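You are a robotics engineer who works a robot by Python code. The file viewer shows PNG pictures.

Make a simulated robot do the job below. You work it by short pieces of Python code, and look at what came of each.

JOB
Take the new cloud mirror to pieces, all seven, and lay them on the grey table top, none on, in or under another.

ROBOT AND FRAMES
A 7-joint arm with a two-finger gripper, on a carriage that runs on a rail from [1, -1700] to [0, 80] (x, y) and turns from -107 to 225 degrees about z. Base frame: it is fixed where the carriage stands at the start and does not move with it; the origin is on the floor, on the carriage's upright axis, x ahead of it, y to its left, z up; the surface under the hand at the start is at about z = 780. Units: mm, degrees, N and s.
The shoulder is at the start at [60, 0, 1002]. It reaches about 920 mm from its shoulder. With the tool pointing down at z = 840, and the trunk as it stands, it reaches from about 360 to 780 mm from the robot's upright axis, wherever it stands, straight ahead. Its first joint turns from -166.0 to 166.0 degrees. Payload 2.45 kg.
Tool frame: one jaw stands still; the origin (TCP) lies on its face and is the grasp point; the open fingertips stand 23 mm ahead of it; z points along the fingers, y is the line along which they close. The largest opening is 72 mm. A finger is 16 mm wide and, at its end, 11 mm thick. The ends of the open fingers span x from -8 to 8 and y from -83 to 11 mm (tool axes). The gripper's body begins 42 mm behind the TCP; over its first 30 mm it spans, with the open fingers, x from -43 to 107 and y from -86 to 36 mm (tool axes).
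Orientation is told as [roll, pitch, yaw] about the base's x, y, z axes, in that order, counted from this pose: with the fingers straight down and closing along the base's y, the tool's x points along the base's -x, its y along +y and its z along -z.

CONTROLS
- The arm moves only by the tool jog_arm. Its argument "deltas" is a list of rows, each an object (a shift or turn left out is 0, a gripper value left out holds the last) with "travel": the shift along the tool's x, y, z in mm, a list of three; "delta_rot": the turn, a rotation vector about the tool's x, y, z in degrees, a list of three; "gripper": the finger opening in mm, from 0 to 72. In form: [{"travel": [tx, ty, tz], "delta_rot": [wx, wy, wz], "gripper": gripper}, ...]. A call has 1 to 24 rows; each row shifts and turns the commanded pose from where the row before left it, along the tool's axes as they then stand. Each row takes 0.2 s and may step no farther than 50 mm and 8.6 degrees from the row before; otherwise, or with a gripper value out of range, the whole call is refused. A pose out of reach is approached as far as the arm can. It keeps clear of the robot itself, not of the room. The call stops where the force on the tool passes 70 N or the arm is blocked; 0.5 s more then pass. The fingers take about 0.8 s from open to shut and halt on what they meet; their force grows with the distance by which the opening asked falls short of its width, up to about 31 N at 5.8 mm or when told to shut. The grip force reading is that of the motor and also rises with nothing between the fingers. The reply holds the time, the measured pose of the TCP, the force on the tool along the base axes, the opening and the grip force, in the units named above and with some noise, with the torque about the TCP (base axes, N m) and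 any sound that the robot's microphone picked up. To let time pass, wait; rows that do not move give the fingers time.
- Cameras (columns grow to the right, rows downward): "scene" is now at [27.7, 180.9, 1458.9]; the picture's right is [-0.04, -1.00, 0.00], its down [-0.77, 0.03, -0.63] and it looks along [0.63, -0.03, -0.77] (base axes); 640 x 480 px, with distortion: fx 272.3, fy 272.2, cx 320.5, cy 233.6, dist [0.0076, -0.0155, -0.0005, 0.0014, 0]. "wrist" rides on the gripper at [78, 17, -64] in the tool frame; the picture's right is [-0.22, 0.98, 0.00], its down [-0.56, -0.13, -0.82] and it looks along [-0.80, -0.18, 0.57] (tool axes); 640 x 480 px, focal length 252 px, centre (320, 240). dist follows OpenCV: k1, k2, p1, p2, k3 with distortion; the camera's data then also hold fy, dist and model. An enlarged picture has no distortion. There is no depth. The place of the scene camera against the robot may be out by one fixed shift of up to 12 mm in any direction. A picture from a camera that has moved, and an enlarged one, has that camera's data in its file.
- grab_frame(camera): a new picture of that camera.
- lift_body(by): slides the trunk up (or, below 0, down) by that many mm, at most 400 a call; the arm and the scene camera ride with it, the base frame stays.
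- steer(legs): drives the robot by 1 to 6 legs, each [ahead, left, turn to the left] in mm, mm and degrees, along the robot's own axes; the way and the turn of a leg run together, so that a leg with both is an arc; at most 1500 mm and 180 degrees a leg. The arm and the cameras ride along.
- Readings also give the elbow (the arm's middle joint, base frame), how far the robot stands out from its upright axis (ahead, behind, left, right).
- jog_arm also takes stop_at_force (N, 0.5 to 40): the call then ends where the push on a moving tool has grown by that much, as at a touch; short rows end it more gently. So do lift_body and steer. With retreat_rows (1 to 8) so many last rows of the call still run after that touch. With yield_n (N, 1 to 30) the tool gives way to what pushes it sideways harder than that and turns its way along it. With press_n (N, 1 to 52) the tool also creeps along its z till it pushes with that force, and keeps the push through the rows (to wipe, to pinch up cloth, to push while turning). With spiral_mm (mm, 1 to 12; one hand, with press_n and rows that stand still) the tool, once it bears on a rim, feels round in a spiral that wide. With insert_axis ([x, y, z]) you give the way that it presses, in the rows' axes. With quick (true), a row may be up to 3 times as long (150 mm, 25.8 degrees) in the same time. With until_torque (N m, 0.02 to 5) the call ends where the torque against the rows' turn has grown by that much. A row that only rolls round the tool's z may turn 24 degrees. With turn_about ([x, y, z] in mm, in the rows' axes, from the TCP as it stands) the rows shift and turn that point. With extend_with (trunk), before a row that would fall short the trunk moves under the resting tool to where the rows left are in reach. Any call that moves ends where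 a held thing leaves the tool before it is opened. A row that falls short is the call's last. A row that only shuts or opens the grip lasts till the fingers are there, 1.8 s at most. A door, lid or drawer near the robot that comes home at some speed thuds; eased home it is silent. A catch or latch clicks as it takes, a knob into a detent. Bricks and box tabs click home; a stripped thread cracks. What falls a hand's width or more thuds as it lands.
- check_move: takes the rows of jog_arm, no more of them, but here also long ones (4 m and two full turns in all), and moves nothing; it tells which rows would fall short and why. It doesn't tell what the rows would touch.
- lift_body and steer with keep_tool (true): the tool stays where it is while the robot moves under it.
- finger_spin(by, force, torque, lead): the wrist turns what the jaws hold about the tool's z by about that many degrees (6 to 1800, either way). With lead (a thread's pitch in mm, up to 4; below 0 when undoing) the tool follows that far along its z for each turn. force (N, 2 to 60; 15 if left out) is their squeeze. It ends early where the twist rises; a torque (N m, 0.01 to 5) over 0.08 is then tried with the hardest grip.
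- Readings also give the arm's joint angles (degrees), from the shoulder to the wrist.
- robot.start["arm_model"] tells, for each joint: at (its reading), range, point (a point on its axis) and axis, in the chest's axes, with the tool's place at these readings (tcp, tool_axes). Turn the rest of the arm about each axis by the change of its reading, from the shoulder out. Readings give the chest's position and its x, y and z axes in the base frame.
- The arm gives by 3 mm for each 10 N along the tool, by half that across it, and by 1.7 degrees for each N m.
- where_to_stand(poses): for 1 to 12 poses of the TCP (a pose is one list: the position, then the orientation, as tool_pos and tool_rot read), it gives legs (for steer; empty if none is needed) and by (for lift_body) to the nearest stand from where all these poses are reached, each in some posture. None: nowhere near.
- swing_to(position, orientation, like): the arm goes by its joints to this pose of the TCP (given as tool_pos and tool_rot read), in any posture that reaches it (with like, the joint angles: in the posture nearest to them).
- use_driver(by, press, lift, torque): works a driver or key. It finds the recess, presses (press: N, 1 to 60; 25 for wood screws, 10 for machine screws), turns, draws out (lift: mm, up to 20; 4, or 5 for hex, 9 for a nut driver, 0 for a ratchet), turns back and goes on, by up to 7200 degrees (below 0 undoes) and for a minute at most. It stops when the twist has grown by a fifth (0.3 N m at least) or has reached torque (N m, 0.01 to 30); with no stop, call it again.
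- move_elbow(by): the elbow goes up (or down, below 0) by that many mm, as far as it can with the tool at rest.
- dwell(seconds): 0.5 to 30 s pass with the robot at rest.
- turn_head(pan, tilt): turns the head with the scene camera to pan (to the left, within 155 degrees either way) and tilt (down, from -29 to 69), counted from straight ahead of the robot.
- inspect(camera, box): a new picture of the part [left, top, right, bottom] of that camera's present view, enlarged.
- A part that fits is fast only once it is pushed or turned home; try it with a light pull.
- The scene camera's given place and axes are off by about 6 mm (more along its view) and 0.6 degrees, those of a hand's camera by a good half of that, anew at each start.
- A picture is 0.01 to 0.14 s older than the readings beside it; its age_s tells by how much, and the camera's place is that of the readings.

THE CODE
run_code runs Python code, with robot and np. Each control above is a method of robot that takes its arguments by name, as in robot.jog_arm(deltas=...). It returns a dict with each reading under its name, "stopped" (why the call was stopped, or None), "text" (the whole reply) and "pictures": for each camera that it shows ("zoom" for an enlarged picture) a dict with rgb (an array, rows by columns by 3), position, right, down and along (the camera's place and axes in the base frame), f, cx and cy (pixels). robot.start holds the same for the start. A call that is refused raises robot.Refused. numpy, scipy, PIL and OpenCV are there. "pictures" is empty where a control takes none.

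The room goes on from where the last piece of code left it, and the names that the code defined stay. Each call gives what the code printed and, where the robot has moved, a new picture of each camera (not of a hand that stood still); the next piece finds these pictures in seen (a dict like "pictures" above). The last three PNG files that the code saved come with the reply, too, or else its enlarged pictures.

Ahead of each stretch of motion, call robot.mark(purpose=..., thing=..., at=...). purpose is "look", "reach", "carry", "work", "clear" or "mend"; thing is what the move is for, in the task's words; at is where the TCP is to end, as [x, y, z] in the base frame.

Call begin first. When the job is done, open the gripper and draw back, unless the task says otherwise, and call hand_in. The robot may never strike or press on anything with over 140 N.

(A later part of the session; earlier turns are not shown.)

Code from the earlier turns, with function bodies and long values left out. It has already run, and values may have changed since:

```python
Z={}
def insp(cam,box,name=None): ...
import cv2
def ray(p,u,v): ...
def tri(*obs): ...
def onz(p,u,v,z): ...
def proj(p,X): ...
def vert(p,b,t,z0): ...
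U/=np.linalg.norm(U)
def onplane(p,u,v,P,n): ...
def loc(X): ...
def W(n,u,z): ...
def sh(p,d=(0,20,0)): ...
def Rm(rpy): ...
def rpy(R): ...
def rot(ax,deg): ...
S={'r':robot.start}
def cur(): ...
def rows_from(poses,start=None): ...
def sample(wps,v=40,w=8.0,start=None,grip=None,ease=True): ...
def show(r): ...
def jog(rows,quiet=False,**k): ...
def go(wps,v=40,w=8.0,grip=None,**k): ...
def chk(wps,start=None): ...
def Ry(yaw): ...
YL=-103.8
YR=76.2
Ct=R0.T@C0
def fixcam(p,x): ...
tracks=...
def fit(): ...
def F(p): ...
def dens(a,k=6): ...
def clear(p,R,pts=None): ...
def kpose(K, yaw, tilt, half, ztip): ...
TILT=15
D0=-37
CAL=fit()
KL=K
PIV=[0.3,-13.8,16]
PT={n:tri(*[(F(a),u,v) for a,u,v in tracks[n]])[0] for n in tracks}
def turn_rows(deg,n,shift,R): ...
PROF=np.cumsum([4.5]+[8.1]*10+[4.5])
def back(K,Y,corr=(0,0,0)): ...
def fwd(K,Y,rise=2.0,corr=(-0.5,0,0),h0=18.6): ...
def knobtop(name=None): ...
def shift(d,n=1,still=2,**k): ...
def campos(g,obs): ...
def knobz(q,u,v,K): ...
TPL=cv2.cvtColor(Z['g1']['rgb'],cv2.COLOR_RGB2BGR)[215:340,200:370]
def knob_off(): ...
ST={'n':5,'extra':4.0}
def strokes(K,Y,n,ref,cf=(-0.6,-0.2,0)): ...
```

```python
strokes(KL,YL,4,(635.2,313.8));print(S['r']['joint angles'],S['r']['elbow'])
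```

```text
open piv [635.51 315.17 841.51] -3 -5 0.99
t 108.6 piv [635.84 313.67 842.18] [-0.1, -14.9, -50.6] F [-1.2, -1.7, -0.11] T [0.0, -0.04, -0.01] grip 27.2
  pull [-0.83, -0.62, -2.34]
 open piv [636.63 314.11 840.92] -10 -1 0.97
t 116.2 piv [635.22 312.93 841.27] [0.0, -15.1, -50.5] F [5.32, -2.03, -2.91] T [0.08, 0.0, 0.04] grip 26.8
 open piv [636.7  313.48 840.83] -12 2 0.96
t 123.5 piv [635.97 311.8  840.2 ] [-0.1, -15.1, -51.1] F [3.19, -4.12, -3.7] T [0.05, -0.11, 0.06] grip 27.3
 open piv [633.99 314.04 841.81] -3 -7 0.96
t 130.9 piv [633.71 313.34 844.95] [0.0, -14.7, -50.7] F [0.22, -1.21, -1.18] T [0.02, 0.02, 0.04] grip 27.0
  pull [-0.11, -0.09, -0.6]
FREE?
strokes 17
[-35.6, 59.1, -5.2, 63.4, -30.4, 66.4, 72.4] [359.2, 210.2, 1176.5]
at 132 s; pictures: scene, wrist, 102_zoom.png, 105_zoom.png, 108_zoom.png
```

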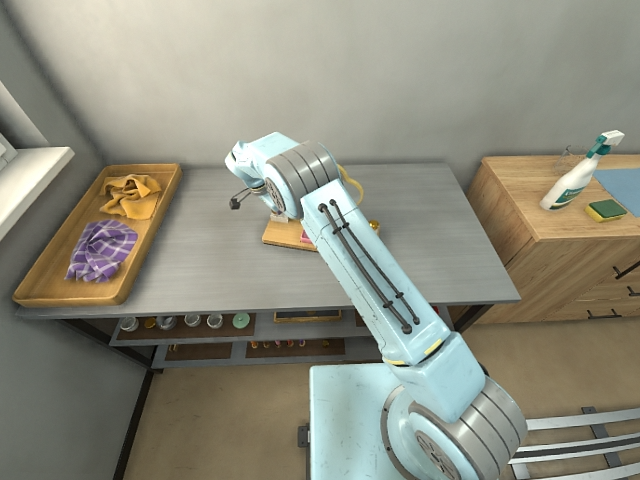

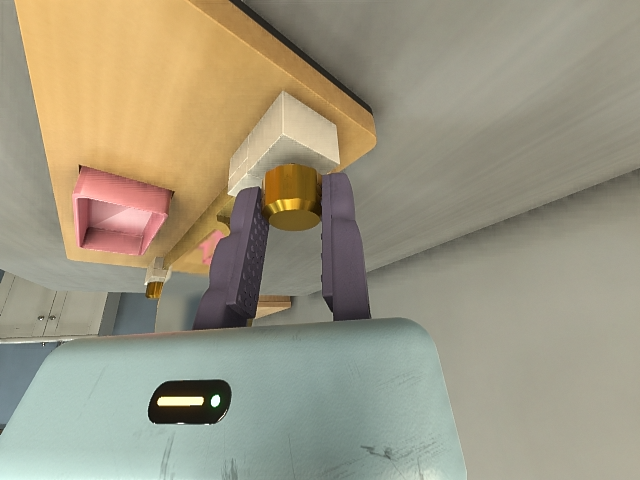

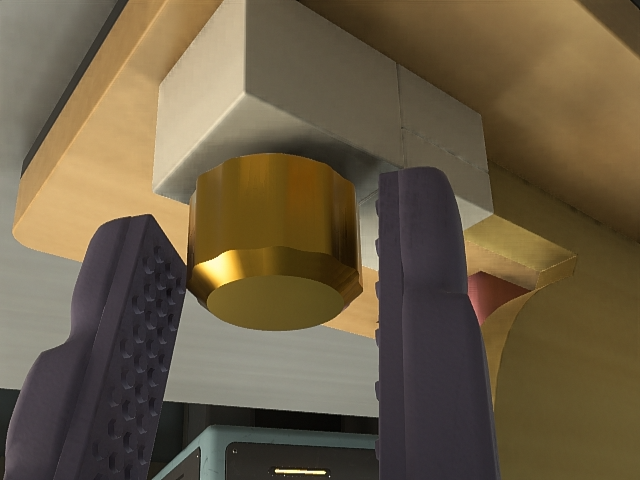

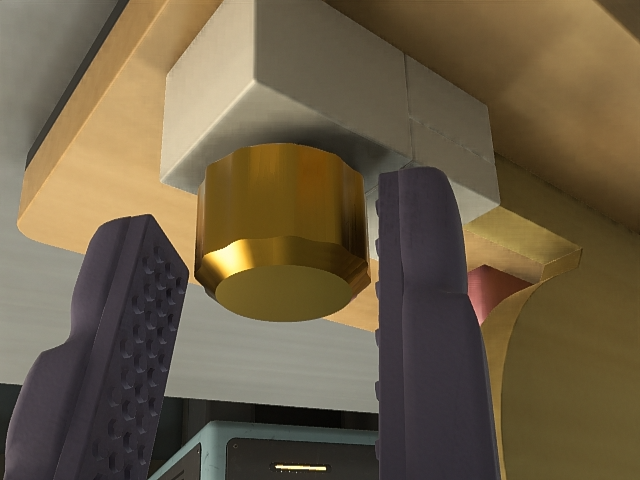

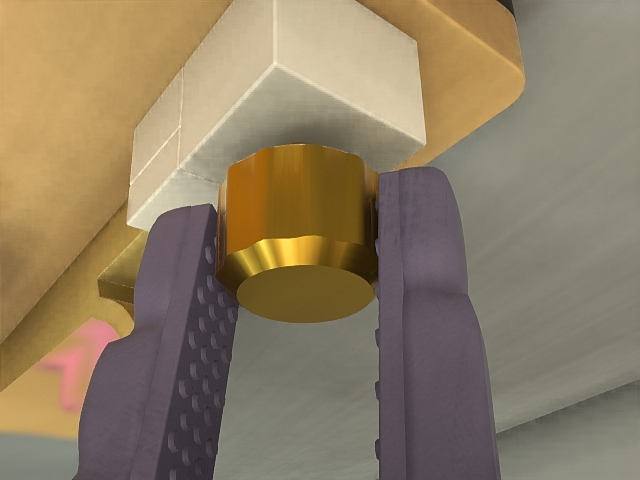

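```python
p,R=cur();print([clear(p+[0,0,h],R) for h in (0,15,30,45)])
robot.mark(purpose='carry',thing='left thumb screw of the cloud mirror',at=(p+[0,0,42]).tolist())
r=shift([0,0,42],n=7,still=0,stop_at_force=5)
insp('wrist',[200,70,400,250],'sc');insp('scene',[240,175,320,235],'scs')
```

```text
[(np.float64(17.2), 4), (np.float64(13.4), 4), (np.float64(13.0), 4), (np.float64(13.2), 4)]
t 133.8 stop None pos [644.0, 324.0, 903.0] loc [ 97.8 161.3 903. ] rot [-0.1, -14.7, -50.8] F [-0.6, 0.9, -1.7] T [0.0, 0.02, 0.0] grip 27.0 30.8 J [-35.7, 56.1, -5.6, 62.2, -31.2, 71.4, 69.3]
  > joints allow a turn about the tool's z of: [190.0, -250.0]
at 134 s; pictures: scene, wrist, 111_zoom.png, 112_zoom.png
```

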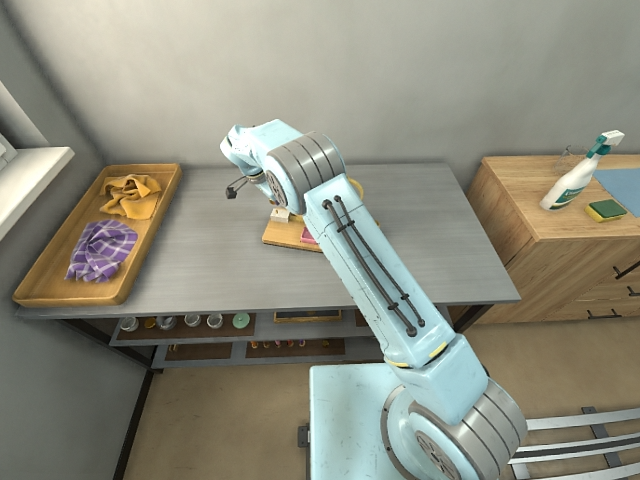

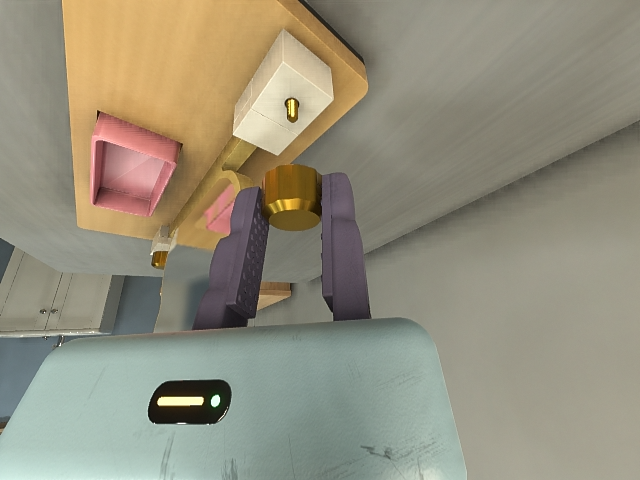

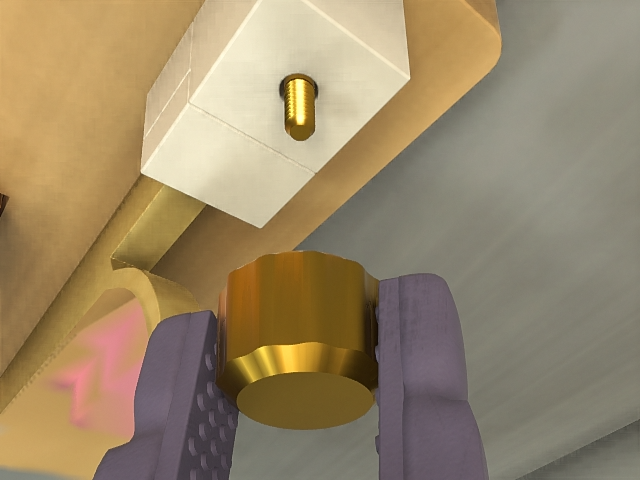

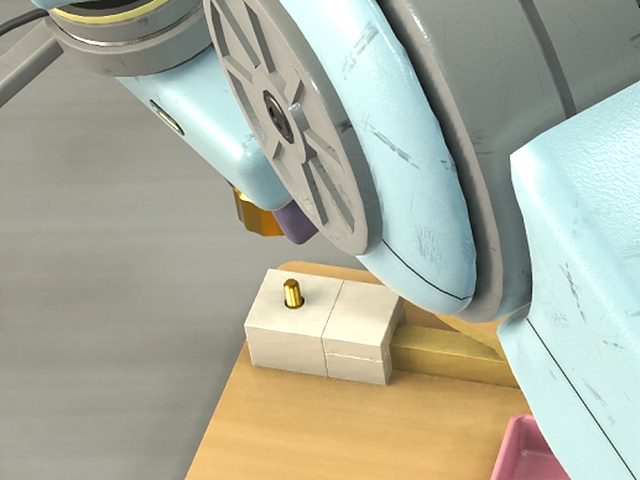

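```python
def down(d,f=3,step=2.5):
    n=int(np.ceil(d/step));return shift([0,0,-d],n=n,still=0,stop_at_force=f)
p,R=cur();tgt=np.array([418,180,808.])
wps=[(W(0,170,900),R),(tgt+[15,15,50],R),(tgt+[0,0,7],R,25)]
print([clear(a[0],a[1]) for a in sample(wps,v=20)][:8]);chk(wps)
robot.mark(purpose='carry',thing='left cap nut of the cloud mirror',at=tgt.tolist())
go(wps);r=down(14)
insp('wrist',[180,110,420,290])
```

```text
[(np.float64(19.3), 4), (np.float64(35.2), 4), (np.float64(44.9), 1), (np.float64(57.6), 1), (np.float64(72.9), 1), (np.float64(82.6), 1), (np.float64(78.0), 1), (np.float64(75.1), 1)]
every row is in reach
t 136.5 stop None pos [415.5, 182.4, 816.6] loc [-90.4 -30.7 816.6] rot [0.0, -14.8, -50.9] F [-0.2, 0.4, -0.8] T [0.0, -0.01, 0.0] grip 27.0 30.7 J [-45.8, 39.2, -15.2, 128.4, -27.2, 15.2, 103.9]
  > joints allow a turn about the tool's z of: [180.0, -310.0]
t 138.1 stop stopped in row 6: the force on the tool changed by as much as was asked; the commanded pose now lies on the row's line, as far along as the tool got pos [417.4, 182.9, 807.3] loc [-88.7 -29.7 807.3] rot [0.1, -14.7, -51.0] F [-0.9, 1.0, 0.4] T [0.0, -0.01, 0.0] grip 27.0 31.0 J [-45.9, 40.6, -15.5, 128.3, -26.7, 13.7, 104.3]
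  > joints allow a turn about the tool's z of: [180.0, -310.0]
  > stopped in row 6: the force on the tool changed by as much as was asked; the commanded pose now lies on the row's line, as far along as the tool got
at 138 s; pictures: scene, wrist, 117_zoom.png
```

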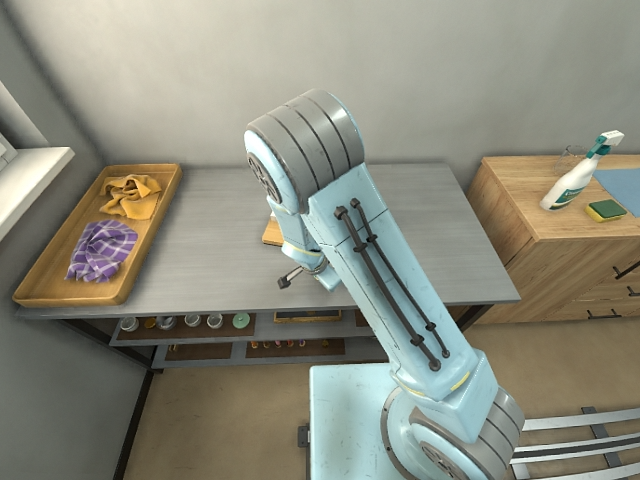

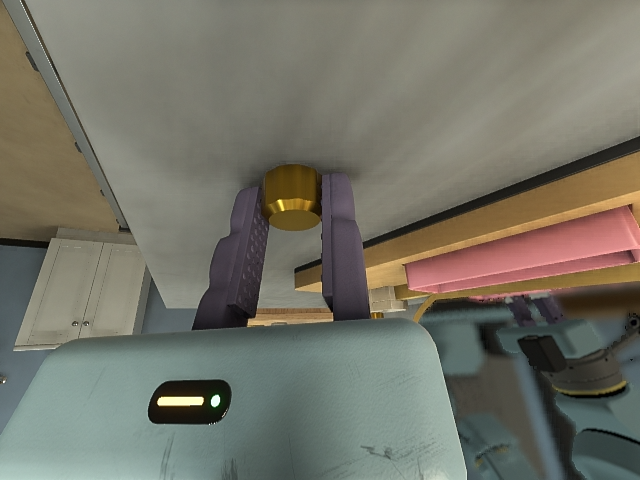

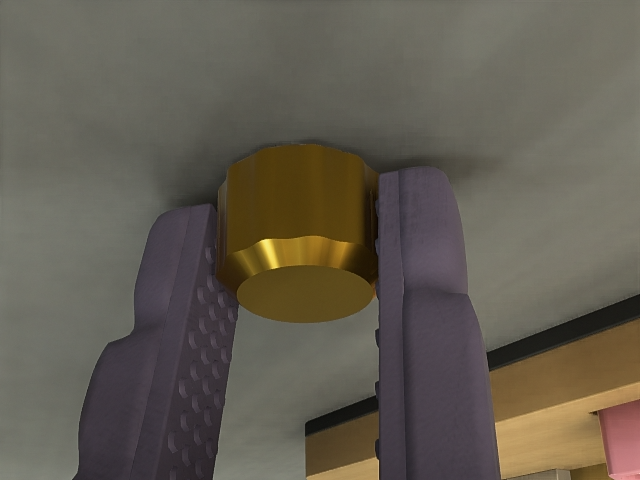

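```python
def release(g=42,dy=4):
    return jog([{'gripper':g},{'travel':[0,dy,0]}],quiet=True)
CL=W(92.4,145,824.5)
pc,Rc=kpose(CL,YL,TILT,22,807.5)
p,R=cur()
wps=[(p+R@[0,4,0]+[0,0,40],R,25),(W(-10,150,900),Ry(-85)@rot([0,1,0],-TILT)),(W(60,178,895),Rc),(pc-Rc[:,2]*50+U*5,Rc,30),(pc,Rc,15)]
print([float(clear(a[0],a[1])[0]) for a in sample(wps,v=20)],[float(clear(pc+[0,0,h],Rc)[0]) for h in (10,20,30,45)]);chk(wps)
robot.mark(purpose='clear',thing='left cap nut of the cloud mirror',at=wps[0][0].tolist())
jog([{'gripper':44},{'travel':[0,4,0]}]+rows_from([(p+[0,0,15],R),(p+[0,0,40],R)]),quiet=True)
robot.mark(purpose='reach',thing='left clamp of the cloud mirror',at=pc.tolist())
go(wps[1:]);print(pc)
g=insp('wrist',[180,110,420,290],'c1')
for n in PT: print(n,proj(F(g),PT[n]))
```

```text
[155.7, 152.0, 144.1, 134.3, 125.3, 117.3, 109.3, 98.8, 90.3, 83.1, 78.0, 76.2, 67.2, 58.0, 53.0, 53.3, 48.7, 45.4, 38.4, 28.7, 19.1, 15.2] [17.7, 21.2, 24.7, 28.9]
every row is in reach
t 143.1 stop None pos [654.9, 306.9, 829.6] loc [112.4 147.3 829.6] rot [0.2, -15.4, -103.3] F [0.0, 0.0, -0.4] T [0.0, 0.03, -0.01] grip 44.0 0.3 J [-36.6, 69.8, -17.9, 47.1, -20.5, 88.8, 104.0]
  > joints allow a turn about the tool's z of: [130.0, -290.0]
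[657.2  307.96 829.99]
Lknob [270.69 428.27]
Ltno [120.08 270.39]
Ltni [264.66 384.99]
Ltfi [412.16 368.25]
Lbno [132.09 125.83]
pock [128.73 384.66]
Ltfo [345.17 239.34]
at 143 s; pictures: scene, wrist, 122_zoom.png
```

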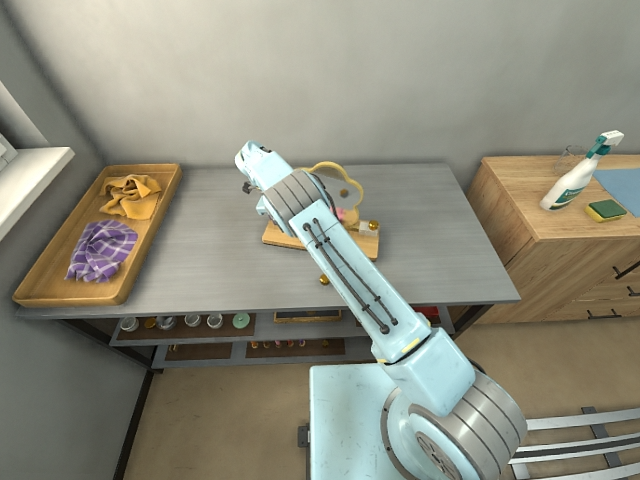

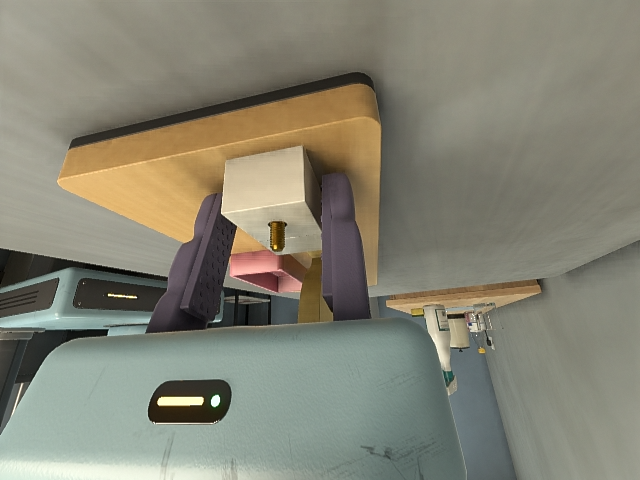

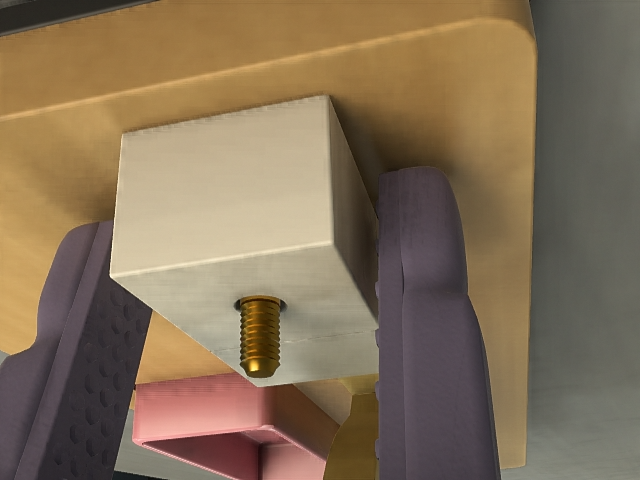

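```python
CAMT=np.array([78.4,18.5,-63.8])+CAL[:3]
q,d=campos('c1',[('Ltno',109,276),('Lbno',122,133),('Ltfo',333,243)]);p,R=cur();pt=q['position']-R@CAMT;print(loc(pt))
dy=float(np.clip(108.0-loc(pt)[0],-7,-3));print(dy)
r=jog([{'travel':[0,dy,0],'gripper':36},{'gripper':0},{},{}])
f=np.array(r['mean force'])
if 28<r['grip_width']<34 and np.linalg.norm(f)<10:
    robot.mark(purpose='carry',thing='left clamp of the cloud mirror',at=[425,95,808])
    r=shift([0,0,44],n=8,still=0,stop_at_force=6)
insp('wrist',[200,70,400,250])
```

```text
[111.9 147.  828.7]
-3.9000000000000057
t 144.2 stop None pos [650.1, 308.3, 829.9] loc [107.4 147.5 829.9] rot [0.1, -15.3, -103.4] F [0.1, 0.0, 0.2] T [0.03, 0.02, -0.03] grip 30.9 30.2 J [-37.0, 69.1, -17.8, 48.7, -20.1, 87.7, 104.6]
  > mean force: [0.21, 0.15, 0.16]
  > joints allow a turn about the tool's z of: [130.0, -290.0]
t 146.5 stop None pos [650.9, 309.9, 873.2] loc [107.8 149.3 873.2] rot [0.0, -15.2, -103.3] F [0.3, 0.7, -0.6] T [0.0, -0.01, 0.01] grip 30.9 30.8 J [-37.1, 66.3, -18.7, 47.2, -22.2, 93.2, 101.6]
  > joints allow a turn about the tool's z of: [130.0, -290.0]
at 146 s; pictures: scene, wrist, 126_zoom.png
```

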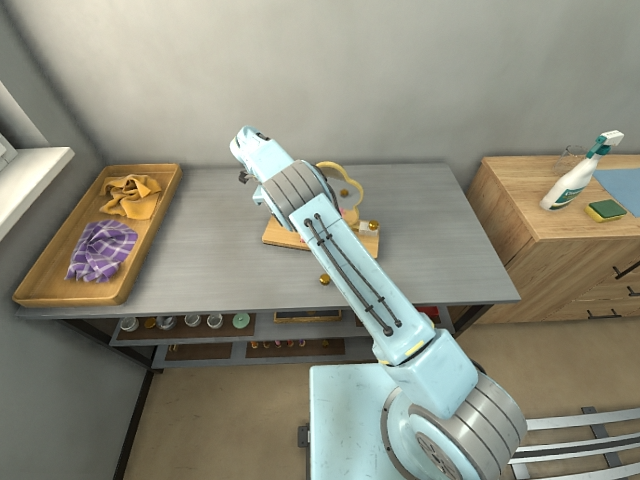

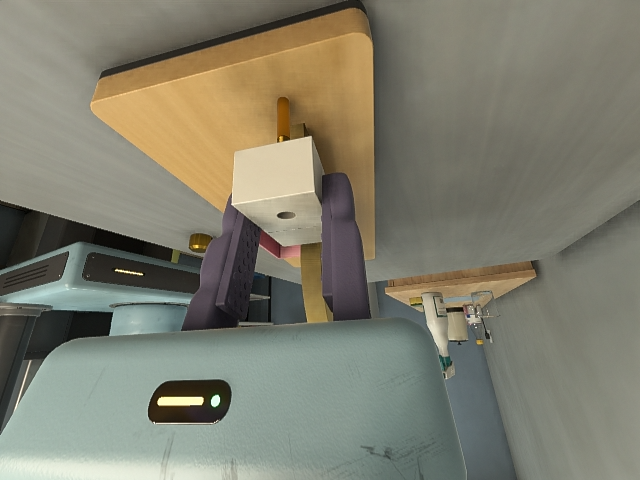

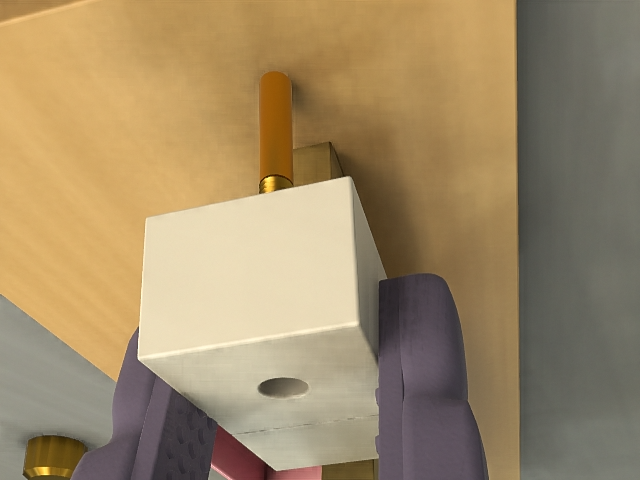

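```python
p,R=cur();tgt=np.array([425,92,808.])
wps=[(W(75,172,878),R,25),(W(0,160,885),R),(tgt+[20,35,65],R),(tgt+[0,0,6],R,25)]
print([float(clear(a[0],a[1])[0]) for a in sample(wps,v=20)]);chk(wps)
go(wps);r=down(14)
insp('wrist',[180,110,420,290])
```

```text
[36.1, 48.7, 48.6, 52.3, 62.2, 75.8, 73.9, 69.7, 65.5, 62.5, 63.2, 62.3, 62.1, 64.3, 66.9, 70.5, 74.5, 78.3, 82.2, 86.0, 89.8, 91.7]
every row is in reach
t 149.6 stop None pos [422.7, 91.9, 812.7] loc [ -61.8 -116.9  812.7] rot [0.1, -15.3, -103.5] F [-0.1, 0.7, -1.5] T [0.04, -0.02, -0.01] grip 30.9 31.0 J [-36.0, 40.7, -19.7, 127.5, -6.6, 25.4, 117.0]
  > joints allow a turn about the tool's z of: [180.0, -340.0]
t 150.6 stop stopped in row 2: the force on the tool changed by as much as was asked; the commanded pose now lies on the row's line, as far along as the tool got pos [422.7, 92.2, 812.2] loc [ -61.9 -116.6  812.2] rot [0.1, -15.3, -103.5] F [0.6, -0.6, 0.8] T [-0.02, -0.01, 0.0] grip 30.9 30.9 J [-36.1, 40.7, -19.7, 127.4, -6.6, 25.5, 116.9]
  > joints allow a turn about the tool's z of: [180.0, -340.0]
  > stopped in row 2: the force on the tool changed by as much as was asked; the commanded pose now lies on the row's line, as far along as the tool got
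at 151 s; pictures: scene, wrist, 131_zoom.png
```

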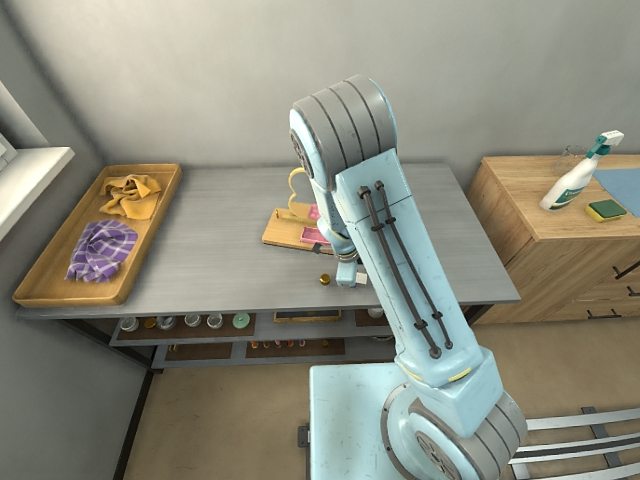

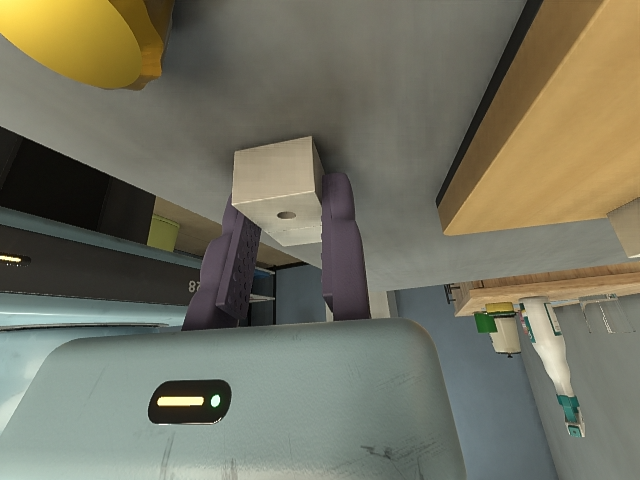

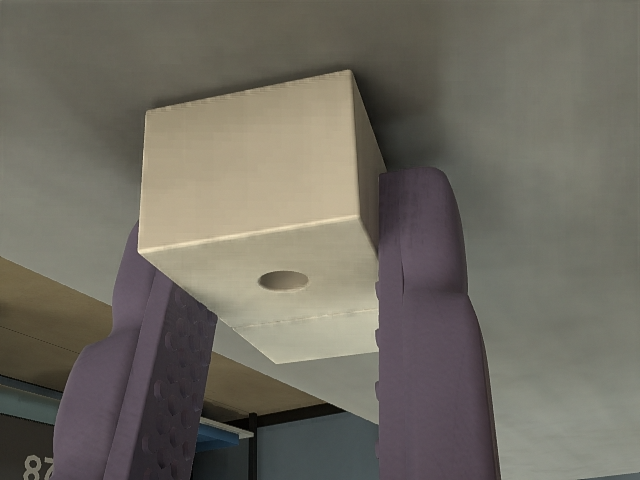

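```python
r=robot.dwell(seconds=0.6);S['r']=r;show(r)
insp('scene',[312,252,382,304])
```

```text
t 151.2 stop None pos [422.7, 92.2, 812.2] loc [ -61.9 -116.6  812.2] rot [0.2, -15.3, -103.3] F [0.4, -0.6, 0.1] T [-0.01, 0.02, 0.0] grip 30.9 31.2 J [-36.1, 40.7, -19.8, 127.4, -6.6, 25.5, 117.0]
  > mean force: [0.1, 0.06, 0.15]
at 151 s; pictures: scene, wrist, 134_zoom.png
```

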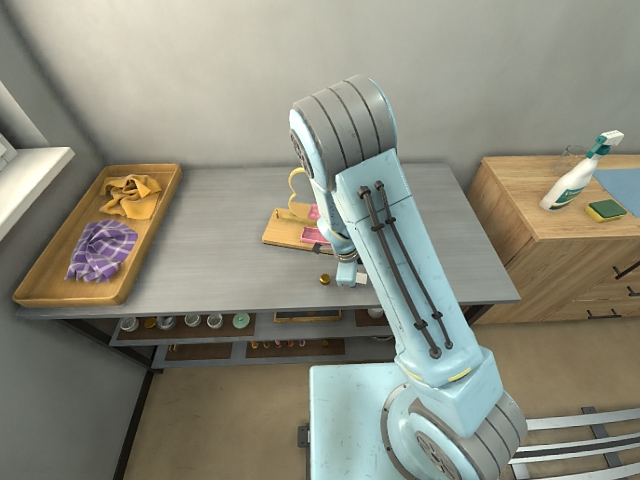

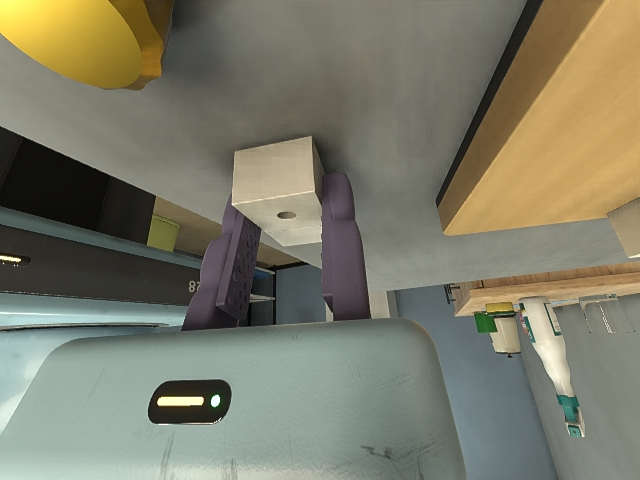

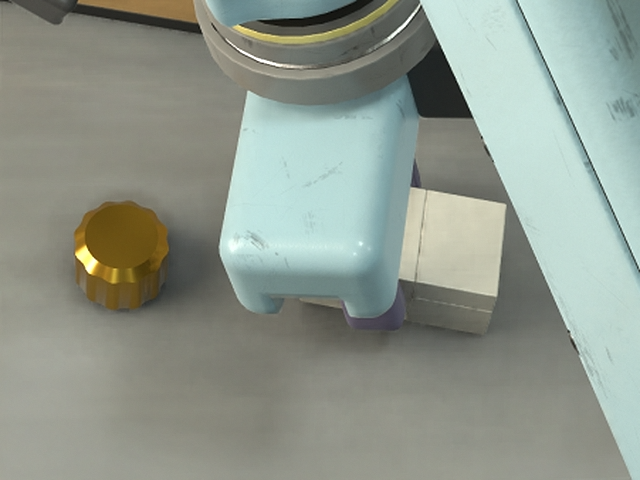

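```python
insp('scene',[258,195,314,237],'seat')
g=insp('wrist',[400,120,640,300],'e1')
g=insp('wrist',[0,0,200,150],'e2')
print(g['position']-cur()[1]@[78.4,18.5,-63.8])
```

```text
[422.14  93.31 811.99]
at 151 s; pictures: 136_zoom.png, 137_zoom.png, 138_zoom.png
```

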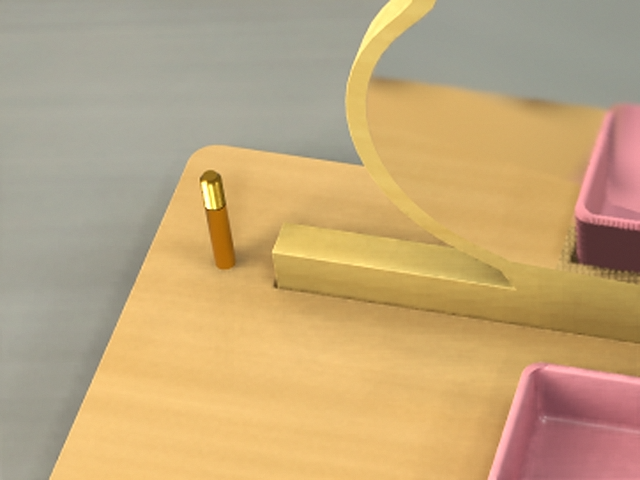

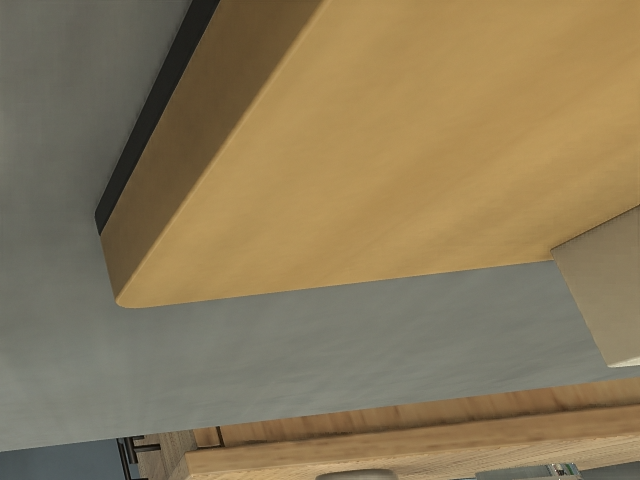

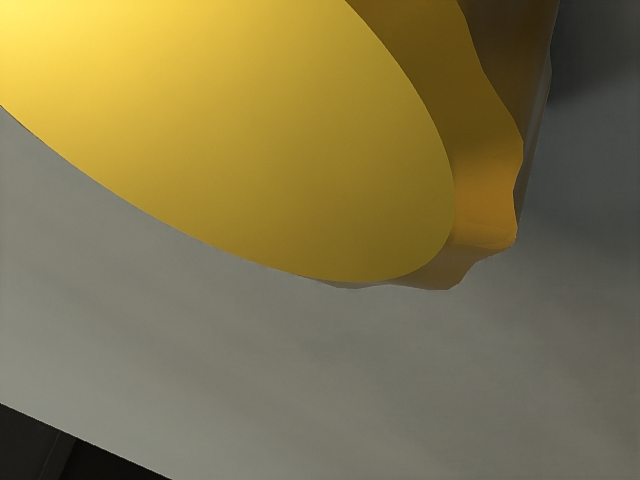

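```python
r=down(7,f=5,step=1.8)
insp('wrist',[180,110,420,290])
```

```text
t 152.3 stop stopped in row 3: the force on the tool changed by as much as was asked; the commanded pose now lies on the row's line, as far along as the tool got pos [422.7, 92.2, 812.2] loc [ -61.9 -116.6  812.2] rot [0.2, -15.3, -103.3] F [1.1, 0.1, 0.8] T [-0.05, 0.05, -0.01] grip 30.9 30.9 J [-36.1, 40.7, -19.8, 127.4, -6.6, 25.5, 116.9]
  > joints allow a turn about the tool's z of: [180.0, -340.0]
  > stopped in row 3: the force on the tool changed by as much as was asked; the commanded pose now lies on the row's line, as far along as the tool got
at 152 s; pictures: scene, wrist, 140_zoom.png
```

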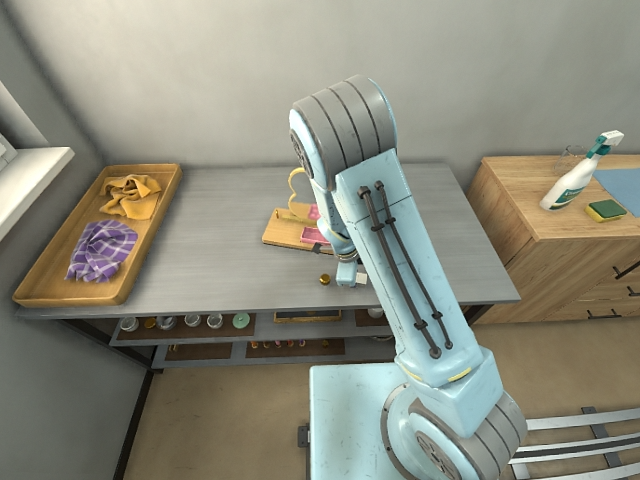

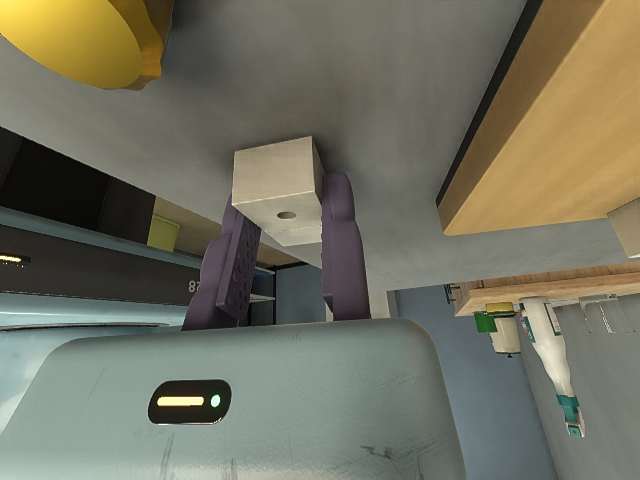

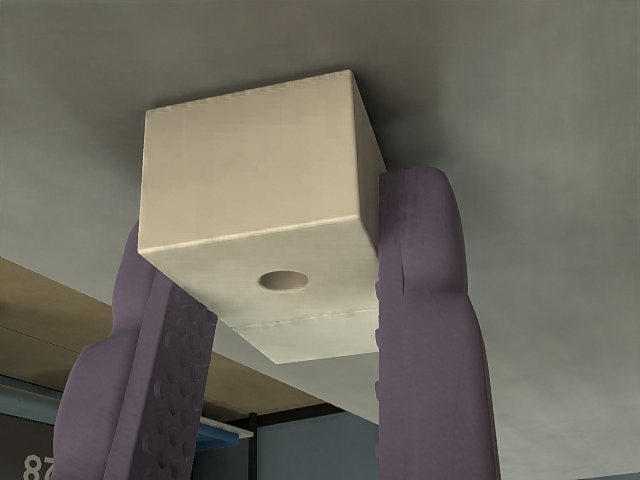

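```python
KR=onz(F('wR'),178,281,844.6);print(loc(KR))
pg,Rg=kpose(KR,YR+D0,TILT,19.5,830.5)
p,R=cur()
robot.mark(purpose='clear',thing='left clamp of the cloud mirror',at=(p+[0,0,40]).tolist())
st=(p+R@[0,4,0]+[0,0,40],R)
wps=[(W(0,-185,915),Ry(-30)),(pg-Rg[:,2]*48,Rg)]
print([float(clear(a[0],a[1])[0]) for a in sample(wps+[(pg,Rg)],v=20,start=st)]);chk([st]+wps+[(pg,Rg)]+[kpose(KR,YR+D0+d,TILT,14,831) for d in (30,60,90)])
jog([{'gripper':42},{'travel':[0,4,0]}]+rows_from([(p+[0,0,15],R),(p+[0,0,40],R)]),quiet=True)
robot.mark(purpose='reach',thing='right cap nut of the cloud mirror',at=pg.tolist())
go(wps,grip=39)
g=insp('wrist',[200,70,400,220],'r1');print(proj(F(g),KR))
```

```text
[  92.4 -156.5  844.6]
[89.3, 87.5, 86.7, 87.1, 84.7, 83.4, 82.4, 81.5, 81.0, 79.4, 69.7, 60.5, 52.1, 44.6, 38.0, 32.3, 27.6, 23.7, 20.0, 14.9, 13.9, 13.9]
every row is in reach
t 158.1 stop None pos [536.5, 19.7, 897.7] loc [  65.9 -159.8  897.7] rot [0.1, -14.8, 39.1] F [-0.2, 0.1, -0.9] T [0.02, -0.01, 0.0] grip 38.6 0.0 J [27.4, 35.4, 34.8, 118.2, -34.2, 25.5, -20.4]
  > joints allow a turn about the tool's z of: [350.0, -180.0]
[300.14 275.92]
at 158 s; pictures: scene, wrist, 145_zoom.png
```

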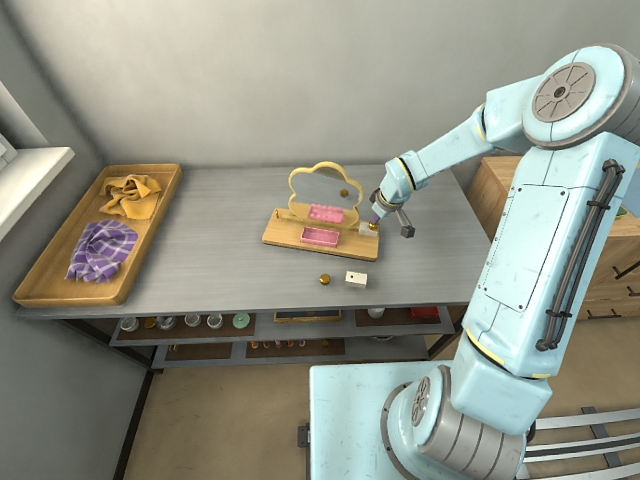

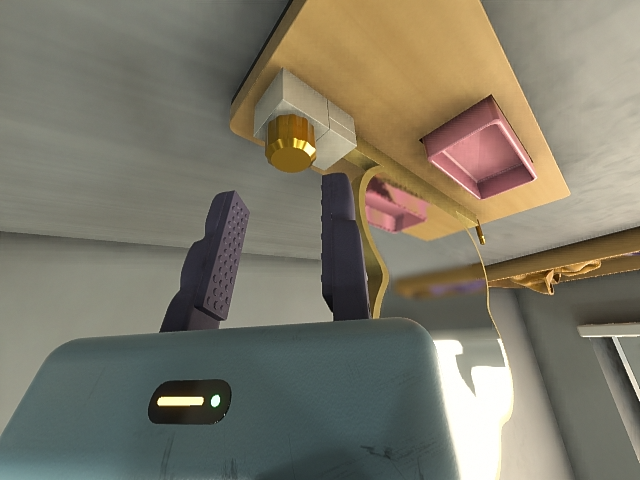

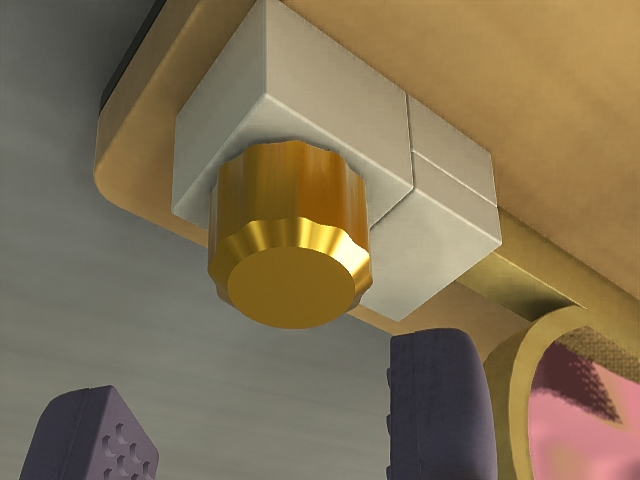

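```python
tracks['Rknob']=[('wR',178,281),('r1',292,287)];tracks['Rtno']=[('wR',120,183),('r1',266,95)];tracks['Rtni']=[('wR',334,186),('r1',502,241)];tracks['Rtfi']=[('wR',358,286),('r1',398,321)]
CAL0=CAL.copy();CAL=fit()
for z in (843,844.6,846): print(loc(onz(F('r1'),292,287,z)))
p,R=cur();print(R.T@(Z['r1']['position']-p))
K=tri(*[(F(a),u,v) for a,u,v in tracks['Rknob']])[0]
for q in ((259,218),(299,216),(340,228),(225,238),(366,254)):
    d=onz(F('r1'),*q,K[2]-3.5)-K;print(q,round(np.hypot(d[0],d[1]),1),round(np.degrees(np.arctan2(d[1],d[0])),1))
Z['sM']=insp('scene',[265,150,385,240])
```

```text
cal [ 1.71 -2.57  1.41  0.11  0.14 -0.41] cost 6.42834046996723
Lknob [ 92.3 149.6 844.7] [0.1, 0.2, 0.2]
Ltno [ 76.2 165.  824.4] [0.1, 0.3, 0.3]
Ltni [ 76.6 108.9 824.9] [0.1, 0.1]
Ltfi [108.8 109.6 824.8] [0.4, 0.5, 0.6]
Lbno [ 76.3 165.3 800.5] [0.2, 0.5, 0.4]
pock [ 10.4  52.4 801.1] [0.2, 0.2]
Ltfo [107.9 165.1 824.4] [0.1, 0.1]
Rknob [  93.9 -156.9  845.9] [0.3, 0.3]
Rtno [  78.7 -172.2  825.6] [0.2, 0.2]
Rtni [  78.2 -116.   825. ] [0.1, 0.1]
Rtfi [ 109.8 -116.1  825.9] [0.2, 0.2]
[-0.33 -1.03  0.92 -0.15  0.03  0.11  0.09 -0.15  0.05  0.29 -0.34  0.3 ]
[  97.3 -154.6  843. ]
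[  95.7 -155.8  844.6]
[  94.2 -156.8  846. ]
[ 76.94  17.43 -65.29]
(259, 218) 13.3 -135.0
(299, 216) 12.9 -163.4
(340, 228) 13.2 164.2
(225, 238) 13.4 -102.1
(366, 254) 13.5 130.5
at 158 s; pictures: 147_zoom.png
```

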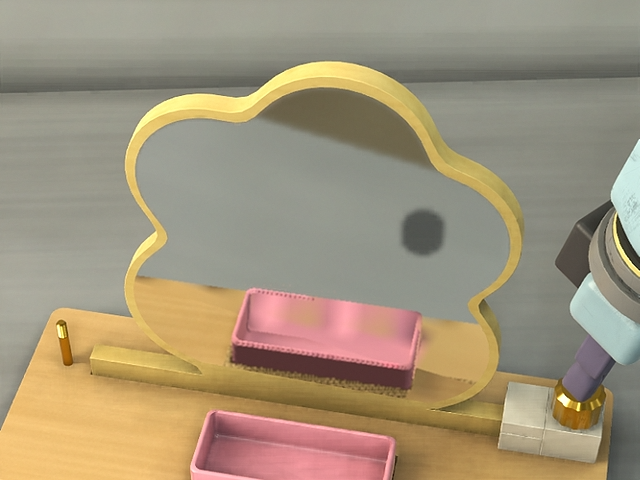

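```python
CAL=(CAL+CAL0)/2
KR=W(93.7,-156.7,845.2)
pg,Rg=kpose(KR,YR+D0,TILT,19.0,830.5)
go([(pg,Rg,14)]);print(pg)
print(knob_off());g=Z['gb'];Z['r2']=g
```

```text
t 159.5 stop None pos [550.0, 31.1, 853.2] loc [  76.3 -145.6  853.2] rot [-0.1, -15.1, 38.9] F [-0.2, 0.4, 0.6] T [-0.01, -0.01, 0.0] grip 38.6 0.0 J [21.0, 40.6, 28.2, 116.7, -35.9, 19.0, -15.2]
  > joints allow a turn about the tool's z of: [300.0, -180.0]
[549.22  28.4  852.99]
(-15, -6, 0.5)
at 159 s; pictures: scene, wrist, 149_zoom.png
```

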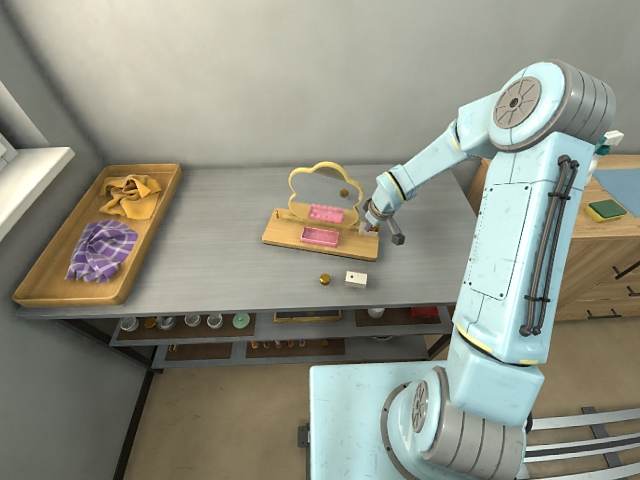

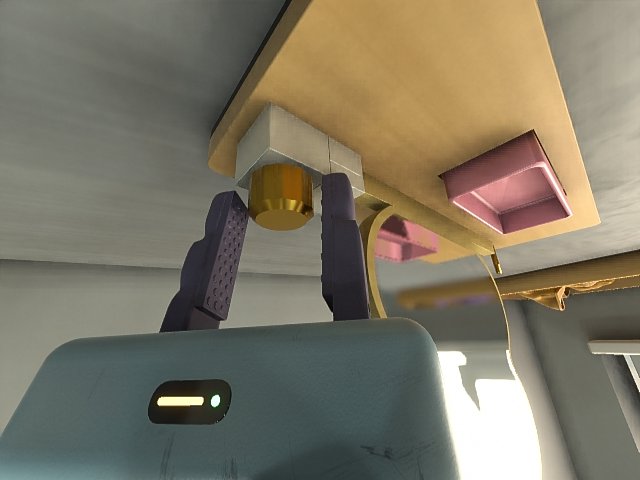

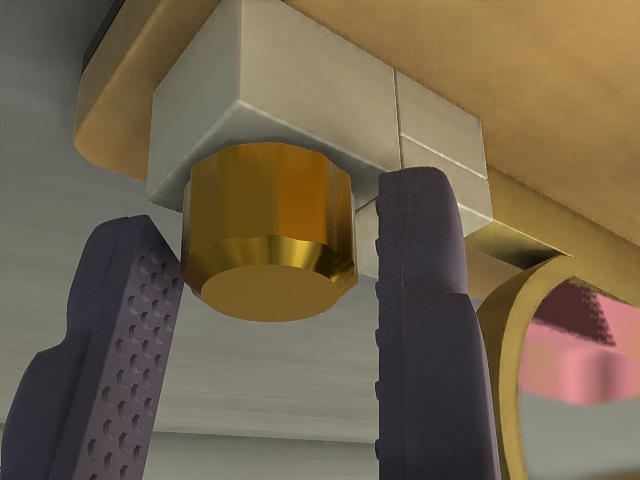

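```python
p,R=cur()
PT.update({n:tri(*[(F(a),u,v) for a,u,v in tracks[n]])[0] for n in tracks})
q,d=campos('r2',[('Rknob',270,293),('Rtno',240,101),('Rtni',494,221)]);print(d)
q1,d1=campos('g1',[('Lknob',286,302),('Ltfo',258,116),('Ltfi',503,229)]);print(d1)
def Rt(g): return np.c_[g['right'],g['down'],g['along']]@Ct.T
a=Rt(Z['r2']).T@(PT['Rknob']-q['position']);b=Rt(Z['g1']).T@(PT['Lknob']-q1['position']);print(a,b,a-b)
print(Rt(Z['r2']).T@(onz(F('r2'),270,293,845.2)-F('r2')['position'])-Rt(Z['g1']).T@(onz(F('g1'),286,302,845.2)-F('g1')['position']))
print(R.T@(KR-[0,0,7]-p))
```

```text
[ 0.54  0.19 -0.6 ]
[-0.46 -0.05 -0.16]
[-78.8  -34.23  69.76] [-82.02 -32.87  70.48] [ 3.21 -1.36 -0.72]
[ 1.52 -2.38  1.13]
[  2.29 -20.57  14.96]
at 159 s; pictures: none, as the robot has not moved
```

```python
TPL=cv2.cvtColor(Z['r2']['rgb'],cv2.COLOR_RGB2BGR)[215-9:340-9,200-16:370-16]
robot.mark(purpose='work',thing='right cap nut of the cloud mirror',at=kpose(KR,YR+D0+90,TILT,13.8,835)[0].tolist())
r=jog([{'travel':[2,-6.1,0.3],'gripper':31},{'gripper':0},{},{}])
if np.linalg.norm(r['mean force'])<7 and 25<r['grip_width']<30:
    st=kpose(KR,YR+D0,TILT,13.8,831);ps=[]
    for a in PROF:
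        p,R=kpose(KR,YR+D0+a,TILT,13.8,831);ps.append((p+np.array([0,0,0.6])*a/90,R,0))
    r=jog(rows_from(ps,st)+[{},{}],until_torque=0.7)
    p,R=cur();print(p+R@PIV,KR)
insp('wrist',[180,110,420,290],'r3')
```

```text
t 160.5 stop None pos [551.5, 26.4, 851.6] loc [  78.9 -149.8  851.6] rot [0.0, -15.1, 38.9] F [-1.7, 0.9, -0.5] T [0.21, -0.04, -0.03] grip 26.9 30.8 J [21.9, 41.0, 28.6, 116.3, -36.0, 19.4, -16.1]
  > mean force: [-1.42, 1.29, -0.01]
  > joints allow a turn about the tool's z of: [300.0, -180.0]
t 163.4 stop None pos [555.5, 4.8, 852.8] loc [  87.9 -169.8  852.8] rot [0.0, -15.0, 128.9] F [1.5, 3.4, -0.6] T [-0.1, 0.04, -0.05] grip 26.9 31.0 J [37.9, 58.0, 55.1, 101.1, -57.6, 64.6, -114.5]
  > mean force: [1.25, 3.47, 0.19]
  > joints allow a turn about the tool's z of: [360.0, -60.0]
[563.82  16.46 837.27] [564.24  16.13 845.2 ]
at 163 s; pictures: scene, wrist, 153_zoom.png
```

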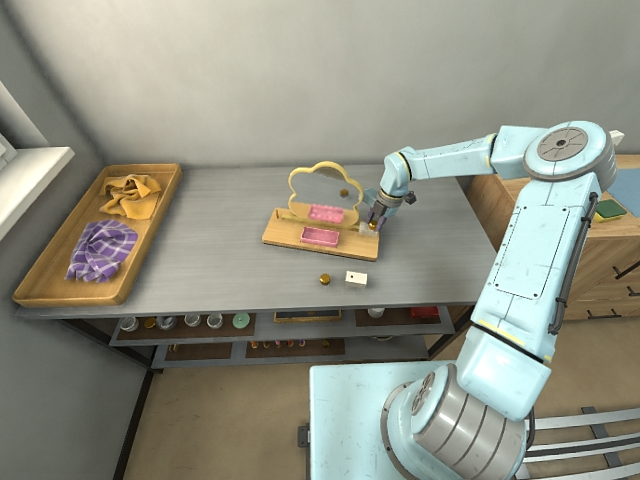

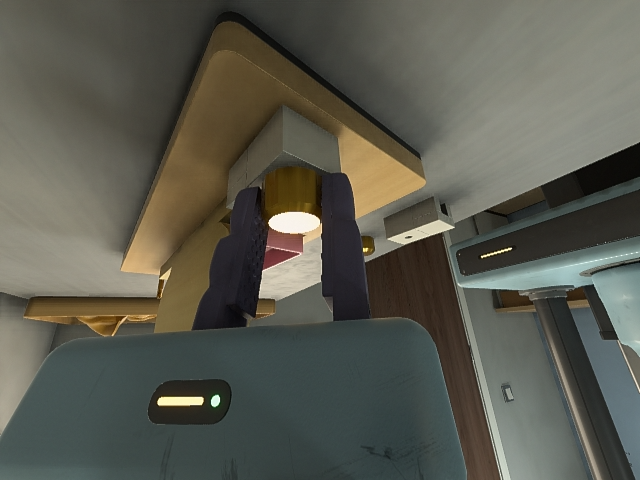

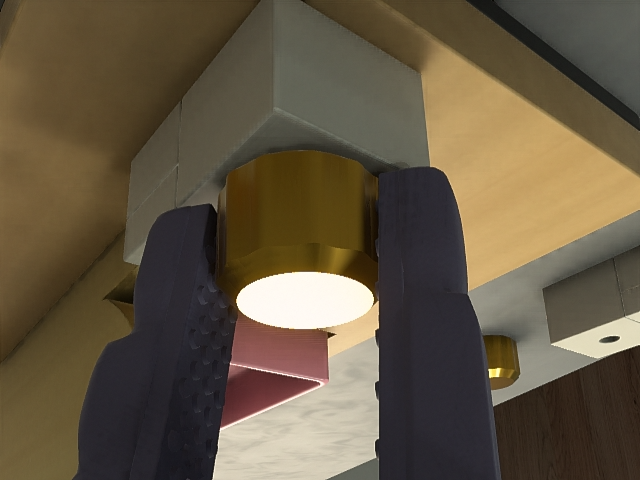

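```python
ST={'n':1,'extra':-1.6}
def strokes(K,Y,n,ref,cf=(0,0,0),test_from=15):
    for i in range(n):
        r=back(K,Y,np.array([-cf[0],-cf[1],-2.1-ST['extra']])+ST.get('xy',0));ST['extra']=0
        if r['stopped'] or np.linalg.norm(r['force'])>5: show(r);break
        p,R=cur();pv=p+R@[0.3,-18.6,16];du,dv,s=knob_off();print(' open piv',pv,du,dv,s,r['elbow'])
        e=np.r_[np.array(ref)-pv[:2],0];h0=18.6
        if s>0.7:
            ST['extra']=0.6*(-dv/5.7);h0=18.6+0.7*np.clip(17.7-du/6-18.6,-2.5,2.5);e=e-(e@R[:,1])*R[:,1]
        ST['xy']=0.35*e
        r=fwd(K,Y,rise=2.2,corr=cf,h0=h0);f=np.array(r['mean force']);ST['n']+=1;el=r['elbow'];print('   ',el,r['joint angles'])
        if r['stopped'] or np.hypot(f[0],f[1])>12 or el[2]<1080 or el[1]<-380: break
        if f[2]>-1.8 and (ST['n']>=test_from or np.linalg.norm(f)<1.2):
            r=shift([0.12*f[0],0.12*f[1],1.8],quiet=True);ST['extra']+=1.8;print('  pull',r['mean force'])
            if r['mean force'][2]>-1.6: print('FREE?');break
    print('strokes',ST['n']);insp('wrist',[180,110,420,290],'g')
strokes(KR,YR,4,(564.2,16.6),cf=(0.2,0.4,0))
```

```text
open piv [563.48  15.11 836.42] 1 6 0.92 [334.9, -90.6, 1286.6]
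t 170.3 piv [562.58  16.37 837.55] [0.1, -15.1, 128.9] F [0.46, 0.8, -6.43] T [-0.2, -0.06, -0.01] grip 26.8
    [358.2, -197.5, 1198.2] [38.2, 58.2, 55.4, 101.2, -57.9, 64.8, -114.5]
 open piv [564.21  15.3  837.75] 4 -4 0.96 [338.6, -94.6, 1287.0]
t 177.7 piv [562.14  17.51 837.26] [0.1, -15.2, 129.0] F [-1.39, 2.79, -3.58] T [0.04, -0.12, 0.06] grip 27.2
    [359.1, -195.8, 1195.7] [38.3, 58.2, 55.8, 101.2, -58.1, 65.3, -114.7]
 open piv [563.68  15.3  837.63] 3 -5 0.96 [334.5, -95.3, 1288.1]
t 185.1 piv [560.39  18.29 837.39] [0.0, -15.4, 129.2] F [-2.85, 1.57, -0.68] T [-0.06, 0.17, 0.05] grip 27.4
    [355.3, -199.3, 1196.3] [38.4, 58.4, 55.9, 101.5, -58.4, 65.1, -114.3]
 open piv [563.21  16.67 837.  ] -4 2 0.96 [334.6, -96.8, 1285.9]
t 192.0 piv [561.42  18.6  837.24] [0.2, -15.3, 128.9] F [-3.71, 2.35, -6.09] T [0.0, 0.17, 0.03] grip 27.2
    [357.3, -197.4, 1192.8] [38.6, 58.6, 56.4, 101.4, -58.8, 65.5, -113.8]
strokes 5
at 192 s; pictures: scene, wrist, 162_zoom.png, 165_zoom.png, 167_zoom.png
```

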